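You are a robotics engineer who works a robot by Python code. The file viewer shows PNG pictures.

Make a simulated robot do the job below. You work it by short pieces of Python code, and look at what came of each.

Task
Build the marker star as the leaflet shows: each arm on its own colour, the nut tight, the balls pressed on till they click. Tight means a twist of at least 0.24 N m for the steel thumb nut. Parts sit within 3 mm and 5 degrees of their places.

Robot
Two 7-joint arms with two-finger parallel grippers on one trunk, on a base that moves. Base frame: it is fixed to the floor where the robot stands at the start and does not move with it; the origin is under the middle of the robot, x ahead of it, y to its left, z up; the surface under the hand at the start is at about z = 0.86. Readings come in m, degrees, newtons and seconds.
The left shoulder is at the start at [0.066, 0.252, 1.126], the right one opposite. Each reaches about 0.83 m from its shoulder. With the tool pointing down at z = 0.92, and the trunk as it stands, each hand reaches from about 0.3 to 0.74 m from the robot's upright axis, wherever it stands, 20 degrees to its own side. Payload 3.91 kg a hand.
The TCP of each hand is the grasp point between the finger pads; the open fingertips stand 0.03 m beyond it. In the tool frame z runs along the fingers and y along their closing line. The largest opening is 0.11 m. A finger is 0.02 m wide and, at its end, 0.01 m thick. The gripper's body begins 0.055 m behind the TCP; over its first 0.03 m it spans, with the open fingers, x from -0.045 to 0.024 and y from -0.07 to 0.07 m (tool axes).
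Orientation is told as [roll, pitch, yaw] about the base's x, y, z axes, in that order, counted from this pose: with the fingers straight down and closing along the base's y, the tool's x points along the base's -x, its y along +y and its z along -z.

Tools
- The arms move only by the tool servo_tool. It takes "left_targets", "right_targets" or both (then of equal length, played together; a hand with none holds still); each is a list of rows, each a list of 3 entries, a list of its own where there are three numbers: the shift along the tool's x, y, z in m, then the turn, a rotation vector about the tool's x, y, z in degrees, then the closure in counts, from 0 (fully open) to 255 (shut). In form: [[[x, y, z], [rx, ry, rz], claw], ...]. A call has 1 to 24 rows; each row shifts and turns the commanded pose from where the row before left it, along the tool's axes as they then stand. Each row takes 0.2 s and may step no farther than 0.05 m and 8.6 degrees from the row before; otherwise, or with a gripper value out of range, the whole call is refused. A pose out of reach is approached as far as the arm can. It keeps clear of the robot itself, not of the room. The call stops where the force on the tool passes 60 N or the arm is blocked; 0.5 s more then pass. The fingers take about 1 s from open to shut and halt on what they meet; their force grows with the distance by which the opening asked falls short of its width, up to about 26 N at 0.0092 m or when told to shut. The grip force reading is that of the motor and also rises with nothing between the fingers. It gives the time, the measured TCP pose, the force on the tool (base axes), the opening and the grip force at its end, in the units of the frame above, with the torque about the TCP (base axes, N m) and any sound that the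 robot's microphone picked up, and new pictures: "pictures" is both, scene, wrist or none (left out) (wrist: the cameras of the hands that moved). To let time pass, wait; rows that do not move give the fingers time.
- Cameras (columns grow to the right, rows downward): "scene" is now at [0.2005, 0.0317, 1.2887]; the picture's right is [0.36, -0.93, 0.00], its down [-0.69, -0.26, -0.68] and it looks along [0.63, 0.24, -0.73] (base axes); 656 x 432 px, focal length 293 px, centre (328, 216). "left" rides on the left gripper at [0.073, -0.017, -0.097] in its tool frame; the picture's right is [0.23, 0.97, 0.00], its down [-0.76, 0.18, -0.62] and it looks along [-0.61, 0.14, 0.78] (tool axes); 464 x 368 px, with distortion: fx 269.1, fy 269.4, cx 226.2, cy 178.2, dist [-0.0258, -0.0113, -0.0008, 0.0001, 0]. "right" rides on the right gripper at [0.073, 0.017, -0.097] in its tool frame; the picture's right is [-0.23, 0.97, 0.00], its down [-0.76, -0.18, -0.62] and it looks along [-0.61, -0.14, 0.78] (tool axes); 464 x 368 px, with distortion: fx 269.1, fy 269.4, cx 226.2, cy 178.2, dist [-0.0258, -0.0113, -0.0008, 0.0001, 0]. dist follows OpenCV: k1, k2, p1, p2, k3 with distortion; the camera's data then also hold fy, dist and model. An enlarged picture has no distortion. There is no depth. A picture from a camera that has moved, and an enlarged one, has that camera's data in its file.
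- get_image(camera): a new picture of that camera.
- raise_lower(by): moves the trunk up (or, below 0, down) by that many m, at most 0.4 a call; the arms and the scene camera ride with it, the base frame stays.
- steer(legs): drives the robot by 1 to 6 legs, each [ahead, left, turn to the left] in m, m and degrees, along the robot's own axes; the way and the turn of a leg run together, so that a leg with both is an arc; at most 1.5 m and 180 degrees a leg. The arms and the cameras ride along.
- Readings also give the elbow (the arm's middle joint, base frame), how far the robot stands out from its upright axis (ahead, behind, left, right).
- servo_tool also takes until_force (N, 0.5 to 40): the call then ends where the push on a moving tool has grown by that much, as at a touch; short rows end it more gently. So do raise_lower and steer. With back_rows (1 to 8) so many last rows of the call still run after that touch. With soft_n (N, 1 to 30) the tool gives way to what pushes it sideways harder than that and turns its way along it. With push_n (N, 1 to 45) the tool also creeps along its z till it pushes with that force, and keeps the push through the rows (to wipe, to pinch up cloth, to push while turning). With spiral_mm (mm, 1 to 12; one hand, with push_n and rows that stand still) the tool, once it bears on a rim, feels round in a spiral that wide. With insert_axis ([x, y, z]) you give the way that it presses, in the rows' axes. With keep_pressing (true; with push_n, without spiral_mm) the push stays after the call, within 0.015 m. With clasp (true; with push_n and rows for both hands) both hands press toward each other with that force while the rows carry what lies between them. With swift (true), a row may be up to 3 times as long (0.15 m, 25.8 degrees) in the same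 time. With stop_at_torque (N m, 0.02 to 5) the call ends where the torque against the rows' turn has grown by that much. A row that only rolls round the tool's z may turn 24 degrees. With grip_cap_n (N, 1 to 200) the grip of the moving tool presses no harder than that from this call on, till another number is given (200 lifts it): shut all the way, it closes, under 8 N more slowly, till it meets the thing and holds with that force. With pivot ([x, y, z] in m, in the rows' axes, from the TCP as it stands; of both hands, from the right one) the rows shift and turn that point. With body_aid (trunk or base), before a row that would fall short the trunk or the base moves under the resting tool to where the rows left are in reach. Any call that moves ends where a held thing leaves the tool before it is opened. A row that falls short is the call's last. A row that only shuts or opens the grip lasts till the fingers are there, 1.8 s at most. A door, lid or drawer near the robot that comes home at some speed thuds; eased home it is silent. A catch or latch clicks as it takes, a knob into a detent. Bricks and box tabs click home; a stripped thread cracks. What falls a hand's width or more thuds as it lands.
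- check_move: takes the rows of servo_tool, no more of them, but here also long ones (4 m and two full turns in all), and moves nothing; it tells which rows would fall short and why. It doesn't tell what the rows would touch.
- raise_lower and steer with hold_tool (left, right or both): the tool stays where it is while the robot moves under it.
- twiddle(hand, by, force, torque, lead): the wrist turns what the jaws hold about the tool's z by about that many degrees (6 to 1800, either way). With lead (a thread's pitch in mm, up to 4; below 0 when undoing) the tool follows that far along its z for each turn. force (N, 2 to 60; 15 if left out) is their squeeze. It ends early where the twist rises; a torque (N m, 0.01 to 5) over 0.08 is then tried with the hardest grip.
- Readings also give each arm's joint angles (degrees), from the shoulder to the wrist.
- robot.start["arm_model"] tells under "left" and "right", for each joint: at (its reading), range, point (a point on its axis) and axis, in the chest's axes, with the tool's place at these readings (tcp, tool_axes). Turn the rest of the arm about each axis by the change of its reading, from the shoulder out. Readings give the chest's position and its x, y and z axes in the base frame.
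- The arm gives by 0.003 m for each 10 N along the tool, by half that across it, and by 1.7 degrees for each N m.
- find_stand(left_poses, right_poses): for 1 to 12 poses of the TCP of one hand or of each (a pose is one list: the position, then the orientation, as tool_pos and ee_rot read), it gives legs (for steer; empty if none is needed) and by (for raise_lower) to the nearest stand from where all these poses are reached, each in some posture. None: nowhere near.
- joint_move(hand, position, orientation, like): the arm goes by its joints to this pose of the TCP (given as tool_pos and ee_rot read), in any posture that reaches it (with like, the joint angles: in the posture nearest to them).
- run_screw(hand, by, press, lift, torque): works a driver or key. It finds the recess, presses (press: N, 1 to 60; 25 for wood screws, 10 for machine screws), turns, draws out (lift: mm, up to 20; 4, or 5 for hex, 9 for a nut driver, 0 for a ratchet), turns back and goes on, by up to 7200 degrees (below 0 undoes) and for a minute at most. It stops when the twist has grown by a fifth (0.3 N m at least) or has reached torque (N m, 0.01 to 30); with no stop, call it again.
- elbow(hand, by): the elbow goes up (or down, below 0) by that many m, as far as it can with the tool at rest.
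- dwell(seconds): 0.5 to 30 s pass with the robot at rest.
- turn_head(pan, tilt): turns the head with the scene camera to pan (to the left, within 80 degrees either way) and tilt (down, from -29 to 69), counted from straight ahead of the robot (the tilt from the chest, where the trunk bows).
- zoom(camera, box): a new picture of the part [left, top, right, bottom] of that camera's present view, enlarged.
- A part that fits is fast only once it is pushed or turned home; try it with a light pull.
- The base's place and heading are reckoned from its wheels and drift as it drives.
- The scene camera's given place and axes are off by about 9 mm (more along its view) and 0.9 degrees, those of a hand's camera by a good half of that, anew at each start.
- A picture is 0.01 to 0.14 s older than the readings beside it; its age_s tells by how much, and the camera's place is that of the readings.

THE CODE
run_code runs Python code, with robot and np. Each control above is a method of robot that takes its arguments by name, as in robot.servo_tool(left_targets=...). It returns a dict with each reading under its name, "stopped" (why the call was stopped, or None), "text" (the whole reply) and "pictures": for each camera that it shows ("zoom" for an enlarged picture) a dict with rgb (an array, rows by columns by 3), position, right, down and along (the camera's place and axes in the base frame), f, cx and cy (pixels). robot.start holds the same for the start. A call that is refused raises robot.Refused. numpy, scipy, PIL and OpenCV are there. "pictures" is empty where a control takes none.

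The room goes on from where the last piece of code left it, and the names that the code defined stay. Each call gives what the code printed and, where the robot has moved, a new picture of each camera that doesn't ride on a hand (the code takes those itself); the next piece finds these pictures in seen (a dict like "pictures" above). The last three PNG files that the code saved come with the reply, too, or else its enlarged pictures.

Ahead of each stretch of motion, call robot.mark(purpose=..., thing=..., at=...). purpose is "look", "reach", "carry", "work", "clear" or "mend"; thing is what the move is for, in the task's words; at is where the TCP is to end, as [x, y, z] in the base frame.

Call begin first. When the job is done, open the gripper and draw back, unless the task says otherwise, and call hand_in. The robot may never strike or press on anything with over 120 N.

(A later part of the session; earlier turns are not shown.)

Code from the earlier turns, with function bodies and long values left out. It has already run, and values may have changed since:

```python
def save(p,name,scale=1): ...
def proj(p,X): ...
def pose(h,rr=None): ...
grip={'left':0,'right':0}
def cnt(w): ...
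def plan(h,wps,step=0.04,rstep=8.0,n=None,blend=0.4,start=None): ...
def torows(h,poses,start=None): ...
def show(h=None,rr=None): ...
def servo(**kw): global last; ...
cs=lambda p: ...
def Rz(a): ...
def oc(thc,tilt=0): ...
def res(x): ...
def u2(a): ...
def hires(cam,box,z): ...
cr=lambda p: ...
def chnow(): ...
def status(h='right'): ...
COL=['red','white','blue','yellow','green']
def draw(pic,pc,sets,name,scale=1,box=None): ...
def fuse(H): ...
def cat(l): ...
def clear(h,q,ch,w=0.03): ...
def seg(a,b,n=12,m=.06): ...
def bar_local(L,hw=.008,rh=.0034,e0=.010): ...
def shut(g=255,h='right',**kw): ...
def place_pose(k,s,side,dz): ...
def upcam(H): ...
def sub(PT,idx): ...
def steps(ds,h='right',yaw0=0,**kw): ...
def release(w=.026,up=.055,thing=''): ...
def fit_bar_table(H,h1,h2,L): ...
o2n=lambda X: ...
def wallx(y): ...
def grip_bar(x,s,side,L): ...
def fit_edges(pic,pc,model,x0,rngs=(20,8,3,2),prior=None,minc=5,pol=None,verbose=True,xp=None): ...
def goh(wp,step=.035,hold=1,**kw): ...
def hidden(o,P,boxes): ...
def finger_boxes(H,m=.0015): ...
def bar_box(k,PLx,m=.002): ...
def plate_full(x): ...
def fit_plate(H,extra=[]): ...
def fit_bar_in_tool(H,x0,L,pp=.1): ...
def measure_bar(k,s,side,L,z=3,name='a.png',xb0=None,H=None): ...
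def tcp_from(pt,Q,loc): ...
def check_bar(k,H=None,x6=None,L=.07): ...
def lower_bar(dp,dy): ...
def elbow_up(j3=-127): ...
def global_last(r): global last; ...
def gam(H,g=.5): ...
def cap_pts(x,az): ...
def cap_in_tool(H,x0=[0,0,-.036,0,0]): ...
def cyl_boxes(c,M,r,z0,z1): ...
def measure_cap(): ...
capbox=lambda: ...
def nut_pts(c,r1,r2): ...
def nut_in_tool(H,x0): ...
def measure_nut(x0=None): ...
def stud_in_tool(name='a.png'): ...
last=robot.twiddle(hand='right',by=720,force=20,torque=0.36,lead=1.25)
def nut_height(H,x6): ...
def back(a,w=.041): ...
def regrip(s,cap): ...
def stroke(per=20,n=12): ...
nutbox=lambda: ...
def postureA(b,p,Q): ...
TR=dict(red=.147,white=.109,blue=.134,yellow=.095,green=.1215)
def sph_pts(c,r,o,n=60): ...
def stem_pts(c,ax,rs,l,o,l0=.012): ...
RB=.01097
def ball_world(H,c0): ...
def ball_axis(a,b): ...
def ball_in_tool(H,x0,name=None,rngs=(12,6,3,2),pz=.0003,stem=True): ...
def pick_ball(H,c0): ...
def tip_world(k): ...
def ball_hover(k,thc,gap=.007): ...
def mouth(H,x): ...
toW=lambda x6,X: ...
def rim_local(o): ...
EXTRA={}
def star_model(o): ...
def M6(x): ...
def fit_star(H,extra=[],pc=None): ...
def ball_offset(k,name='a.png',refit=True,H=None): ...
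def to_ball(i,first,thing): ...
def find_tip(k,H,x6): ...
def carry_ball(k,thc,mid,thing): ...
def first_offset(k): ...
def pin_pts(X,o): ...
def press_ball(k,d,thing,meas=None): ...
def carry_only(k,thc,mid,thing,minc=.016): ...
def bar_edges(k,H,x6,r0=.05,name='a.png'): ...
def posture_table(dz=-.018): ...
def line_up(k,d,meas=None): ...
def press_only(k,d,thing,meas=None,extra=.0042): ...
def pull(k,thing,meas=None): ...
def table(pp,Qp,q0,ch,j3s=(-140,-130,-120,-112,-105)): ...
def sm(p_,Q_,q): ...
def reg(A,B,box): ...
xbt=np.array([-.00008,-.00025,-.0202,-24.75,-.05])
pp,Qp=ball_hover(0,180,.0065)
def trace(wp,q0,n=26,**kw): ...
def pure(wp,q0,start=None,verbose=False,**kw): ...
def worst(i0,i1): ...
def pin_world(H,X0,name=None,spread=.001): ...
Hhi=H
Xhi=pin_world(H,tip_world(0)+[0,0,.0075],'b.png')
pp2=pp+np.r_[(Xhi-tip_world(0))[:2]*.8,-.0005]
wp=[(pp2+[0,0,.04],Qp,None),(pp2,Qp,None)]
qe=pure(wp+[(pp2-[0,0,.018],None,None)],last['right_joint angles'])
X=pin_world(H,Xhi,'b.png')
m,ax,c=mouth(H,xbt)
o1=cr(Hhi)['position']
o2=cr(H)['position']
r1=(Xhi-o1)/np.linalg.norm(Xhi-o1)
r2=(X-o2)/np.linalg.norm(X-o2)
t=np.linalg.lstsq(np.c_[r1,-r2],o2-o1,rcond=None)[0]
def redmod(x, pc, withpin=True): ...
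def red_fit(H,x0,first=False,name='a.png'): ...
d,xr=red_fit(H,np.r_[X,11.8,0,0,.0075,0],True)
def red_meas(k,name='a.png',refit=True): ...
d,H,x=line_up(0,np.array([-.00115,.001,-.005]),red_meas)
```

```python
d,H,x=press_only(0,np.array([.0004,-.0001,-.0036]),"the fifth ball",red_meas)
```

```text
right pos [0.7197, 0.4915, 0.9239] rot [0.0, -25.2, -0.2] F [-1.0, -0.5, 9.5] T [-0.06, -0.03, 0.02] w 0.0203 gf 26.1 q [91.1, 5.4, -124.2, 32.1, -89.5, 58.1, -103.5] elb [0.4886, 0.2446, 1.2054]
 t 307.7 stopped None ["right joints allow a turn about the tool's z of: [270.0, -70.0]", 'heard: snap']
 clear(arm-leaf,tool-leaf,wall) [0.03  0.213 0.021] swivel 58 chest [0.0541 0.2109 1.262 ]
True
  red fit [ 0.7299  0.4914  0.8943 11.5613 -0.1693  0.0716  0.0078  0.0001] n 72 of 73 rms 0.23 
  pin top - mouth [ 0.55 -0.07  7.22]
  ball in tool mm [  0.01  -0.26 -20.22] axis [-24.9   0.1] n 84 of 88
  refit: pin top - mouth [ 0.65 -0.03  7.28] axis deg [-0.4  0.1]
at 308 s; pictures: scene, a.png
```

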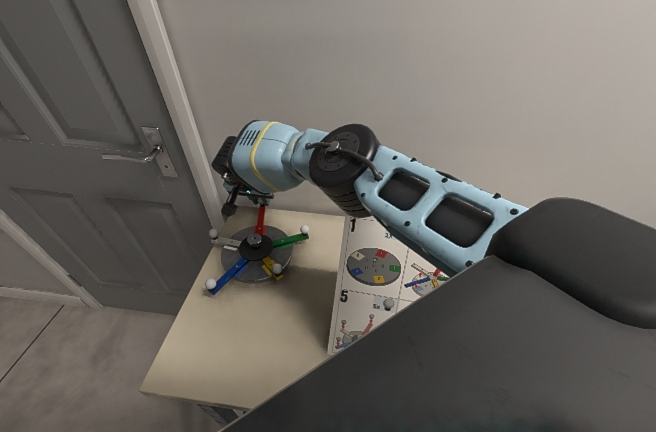

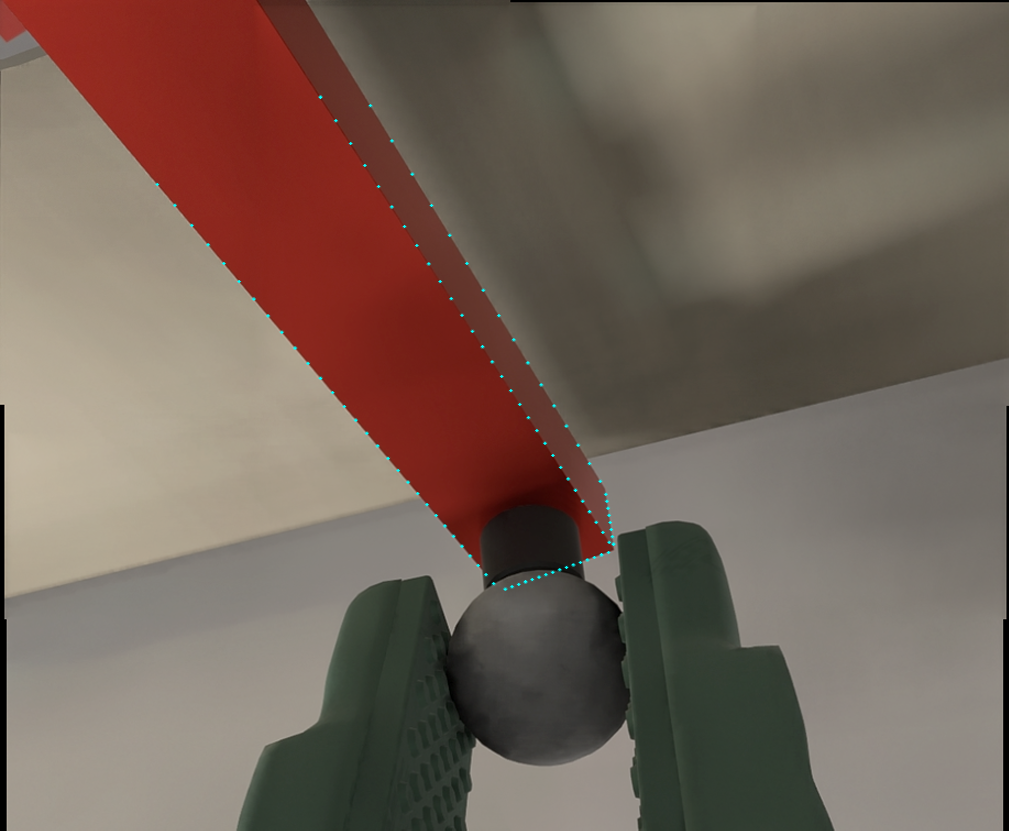

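```python
robot.mark(purpose="work",thing="the fifth ball, tried with a light pull",at=(pose('right')[0]+[0,0,.001]).round(4).tolist())
steps([([0,0,.0061],None),([0,0,0],None),([0,0,0],None)])
d,H,x=red_meas(0)
```

```text
right pos [0.7198, 0.4915, 0.9241] rot [0.0, -25.0, 0.1] F [-0.3, 0.2, -2.0] T [0.01, -0.04, 0.0] w 0.0203 gf 26.0 q [91.7, 5.9, -124.2, 33.4, -89.6, 58.2, -102.9] elb [0.492, 0.2433, 1.2073]
 t 308.3 stopped None ["right joints allow a turn about the tool's z of: [270.0, -70.0]"]
  red fit [ 0.7298  0.4916  0.8945 11.6664 -0.1499  0.128   0.0078  0.0001] n 73 of 73 rms 0.13 
  pin top - mouth [ 0.66 -0.06  7.19]
  ball in tool mm [  0.02  -0.26 -20.22] axis [-24.7   0.1] n 84 of 88
  refit: pin top - mouth [ 0.73 -0.03  7.25] axis deg [-0.3  0.1]
at 308 s; pictures: scene, a.png
```

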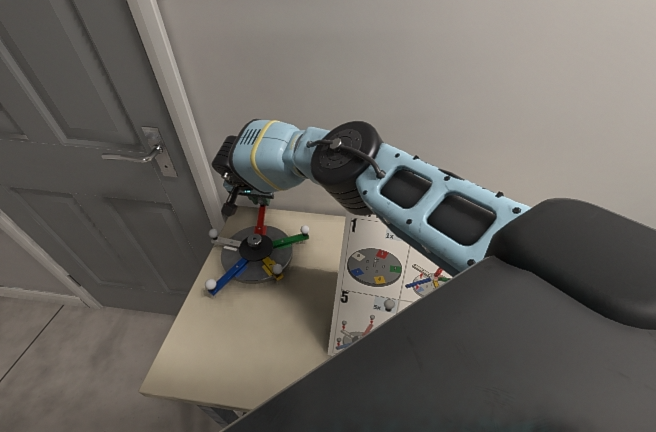

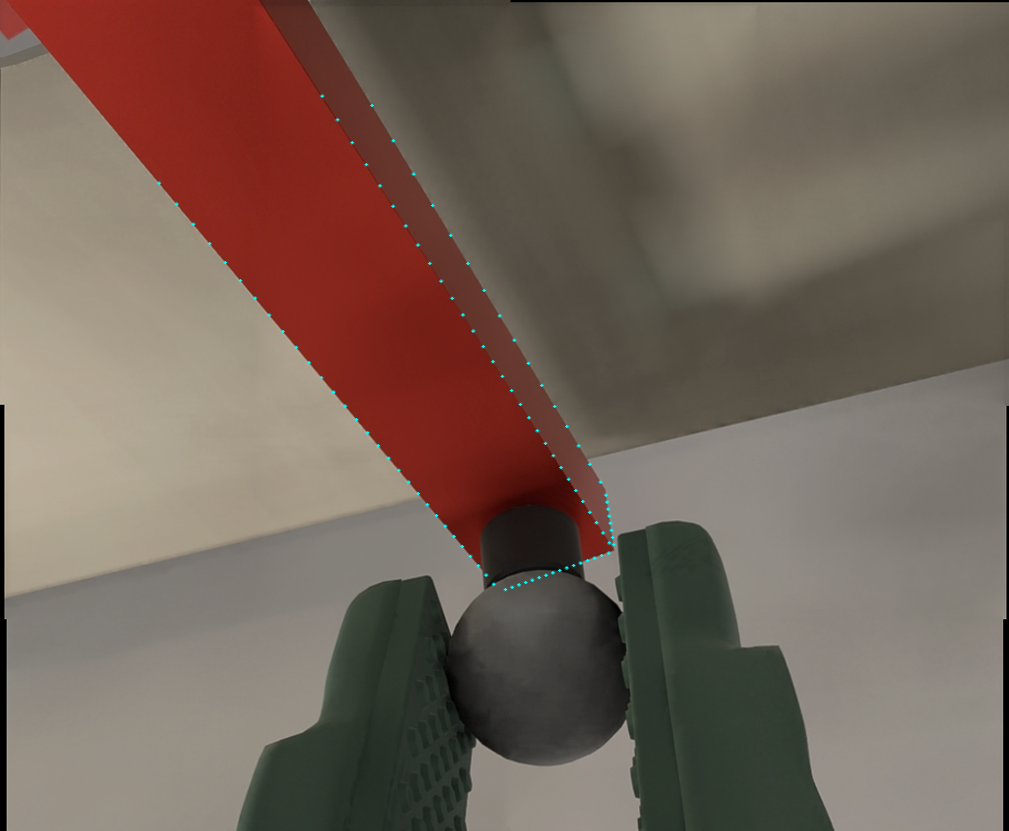

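```python
p,Q=pose('right');end=np.array([0.49,0.48,1.14])
wp=[(p+[-.004,0,.065],None,cnt(.036)),([0.62,0.485,1.08],oc(180,15),cnt(.08)),(end,oc(180,0),0)]
st=(p+[0,0,.008],Q);pure(wp,last['right_joint angles'],st)
robot.mark(purpose="clear",thing="the fifth ball and the finished marker star",at=end.tolist())
g0=grip['right'];grip['right']=cnt(.036);pl=plan('right',wp,step=.035,start=st);grip['right']=g0
rows=torows('right',[(p,Q,cnt(.036)),(st[0],Q,cnt(.036))]+pl);rows.append([[0,0,0],[0,0,0],0]);print(len(rows),[r[2] for r in rows])
servo(right_targets=rows);show('right');status()
balls_on=[0,1,2,3,4]
H=fuse(hires('right',[40,0,430,300],3));save(gam(H,.8),'a.png')
Hs=hires('scene',[190,180,325,305],6);save(gam(Hs,.8),'b.png')
Hl=hires('scene',[320,190,560,400],4);save(gam(Hl,.8),'c.png')
```

```text
end [ 120.   18. -110.   84.  -67.   80.  -80.] min [0.039 0.178 0.021] [0 5 0]
14 [172, 172, 172, 172, 151, 125, 99, 74, 56, 40, 24, 7, 0, 0]
right pos [0.4894, 0.481, 1.1426] rot [0.2, -0.1, -0.2] F [0.1, -0.3, 0.2] T [0.04, 0.02, 0.0] w 0.1101 gf 0.1 q [119.6, 18.5, -109.9, 83.5, -67.8, 80.6, -79.4] elb [0.519, 0.1761, 1.3687]
 t 311.7 stopped None ["right joints allow a turn about the tool's z of: [270.0, -90.0]"]
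 clear(arm-leaf,tool-leaf,wall) [0.177 0.158 0.183] swivel 67 chest [0.0558 0.2114 1.262 ]
at 312 s; pictures: scene, a.png, b.png, c.png
```

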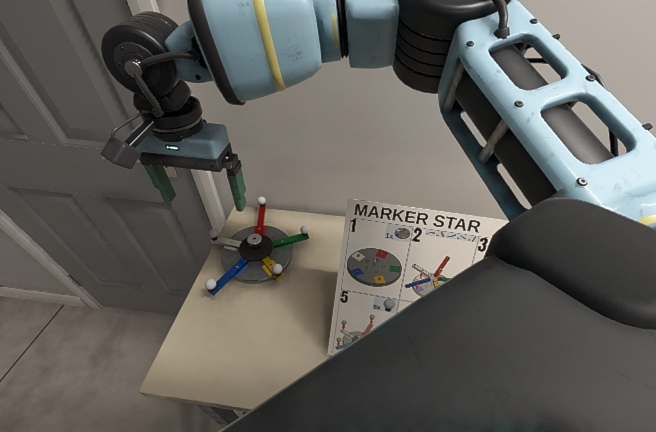

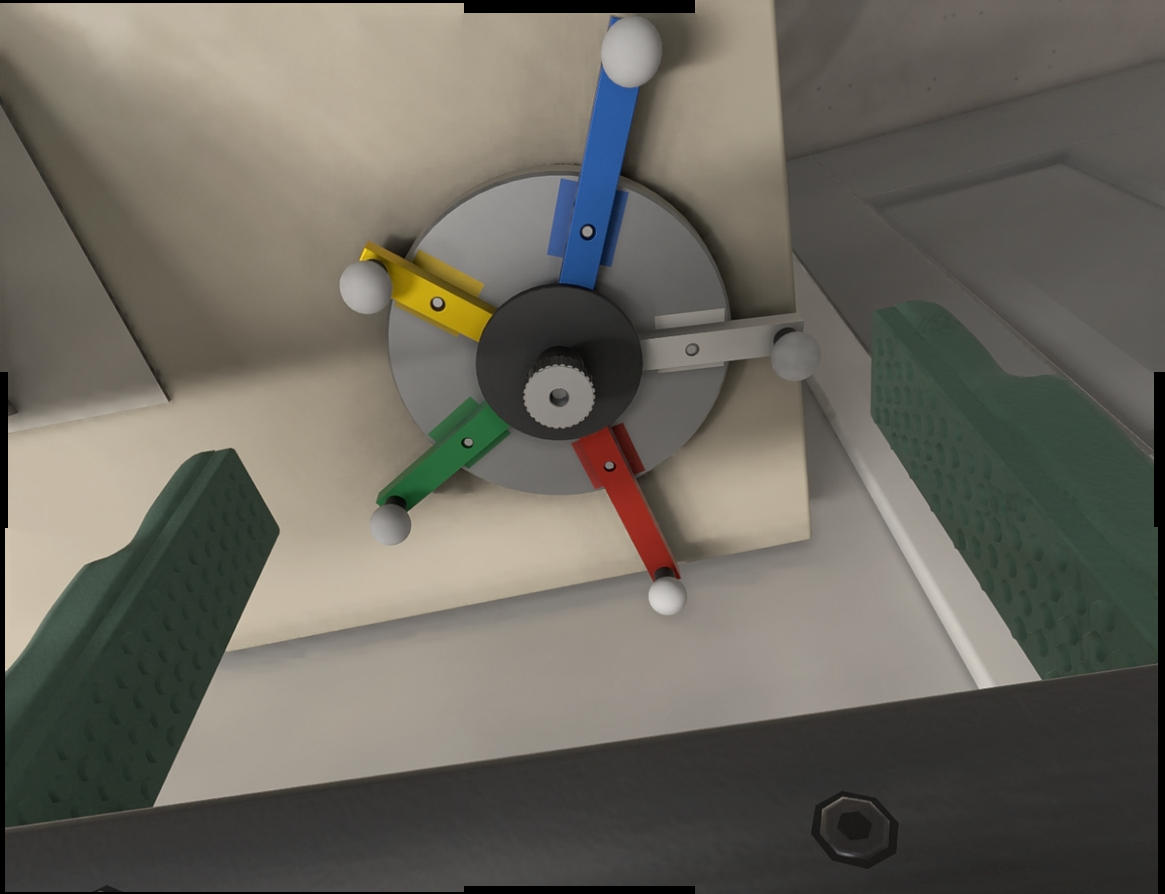

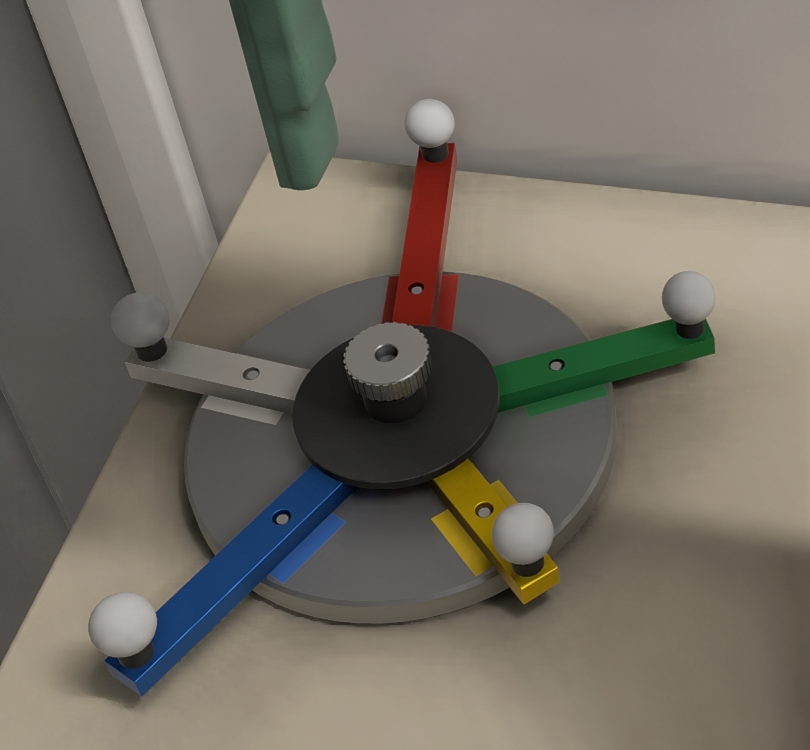

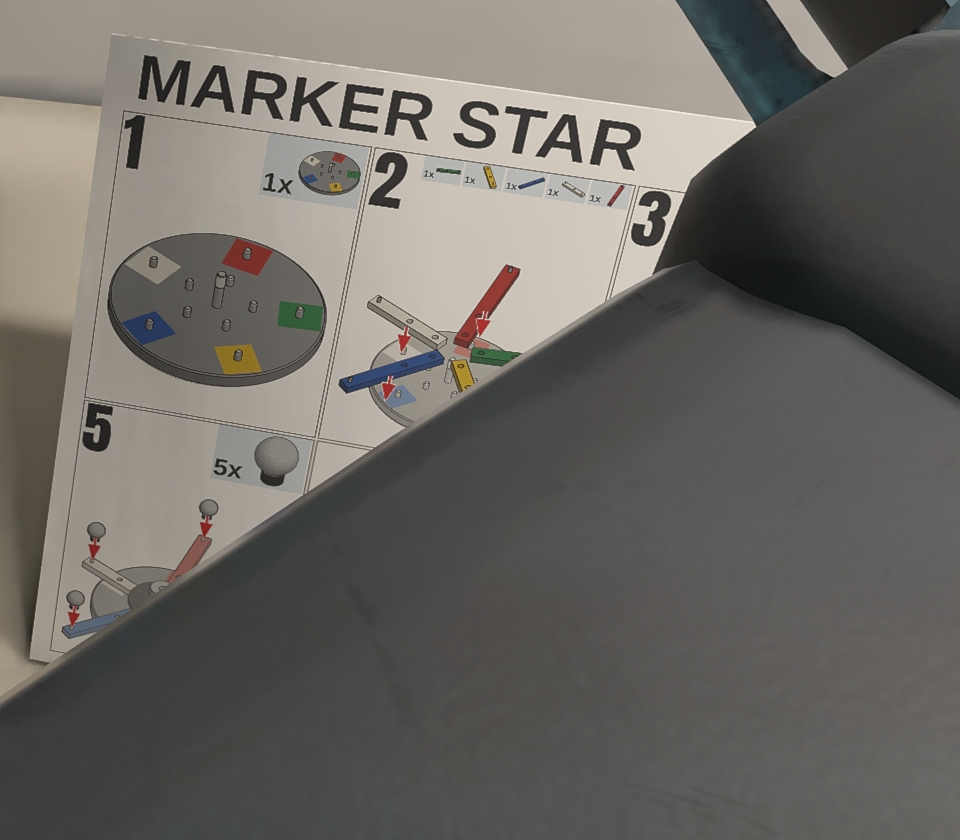

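```python
EXTRA.clear()
H=fuse(hires('right',[110,0,350,220],6));x6,e=fit_star(H);x6s,es=fit_star(Hs,pc=cs(Hs))
def pcam(pc,x6):
    M=M6(x6);q=dict(pc);q['position']=M.T@(pc['position']-x6[:3])
    for k in('right','down','along'):q[k]=M.T@pc[k]
    return q
A=pcam(cr(H),x6);B=pcam(cs(Hs),x6s);sets=[]
for k in range(5):
    c0=TR[COL[k]]*u2(72*k)+[0,0,.029];rr=[]
    for pic,pc in((H,A),(Hs,B)):
        x,e=fit_edges(gam(pic,.7),pc,lambda x:sph_pts(np.r_[x,.029],RB,pc['position'],60),c0[:2],rngs=(8,4,2),minc=2,verbose=False);r=np.r_[x,.029]-pc['position'];rr.append(r/np.linalg.norm(r))
    t=np.linalg.lstsq(np.c_[rr[0],-rr[1]],B['position']-A['position'],rcond=None)[0];X=A['position']+t[0]*rr[0]
    XA=A['position']+rr[0]*(.029-A['position'][2])/rr[0][2]
    print(COL[k],'off its place mm (radial, side, up)',(Rz(-72*k)@(X-c0)*1000).round(1),'one view',(Rz(-72*k)@(XA-c0)*1000).round(1));sets.append((sph_pts(c0,RB,A['position'],40)[0],(255,0,255)))
draw(gam(H,.8),A,sets,'a.png',.7)
print('left',last['left_tool_pos'] if 'left_tool_pos' in last else pose('left')[0],last['left_grip_width'])
```

```text
star fit [ 0.584   0.4627  0.8773 11.5848  0.0988  0.0915] n 329 of 344 rms 0.28
  star fit [ 0.5858  0.4617  0.8771 11.6053 -0.0432 -0.0142] n 248 of 268 rms 0.3
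red off its place mm (radial, side, up) [0.2 0.4 0.4] one view [0.5 0.3 0. ]
white off its place mm (radial, side, up) [-0.7  0.6  0.3] one view [-0.7  0.5  0. ]
blue off its place mm (radial, side, up) [-0. -0.  0.] one view [-0.1 -0.   0. ]
yellow off its place mm (radial, side, up) [-0.5  0.3  0.2] one view [-0.5  0.4  0. ]
green off its place mm (radial, side, up) [ 0.  -0.5 -0.1] one view [-0.  -0.5  0. ]
left [0.0381, 0.654, 1.1381] 0.11
at 312 s; pictures: a.png
```

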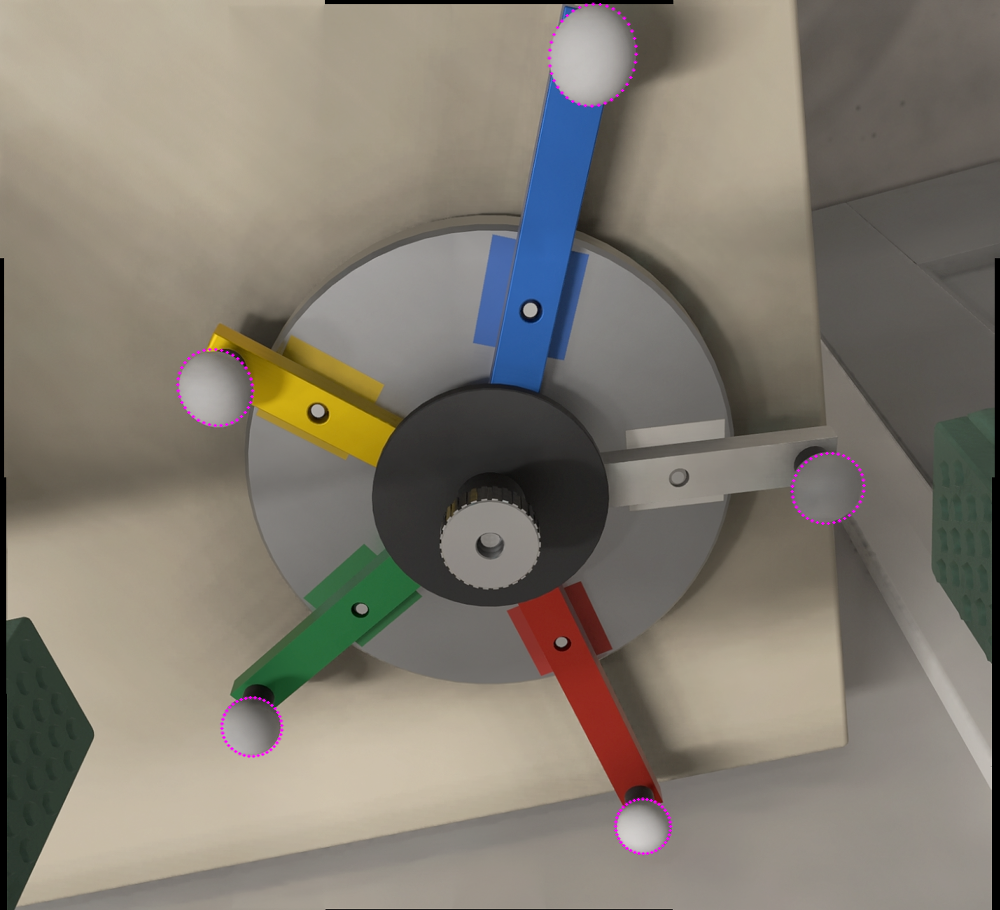

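Request:
hand_in()

```text
Handed in.
```

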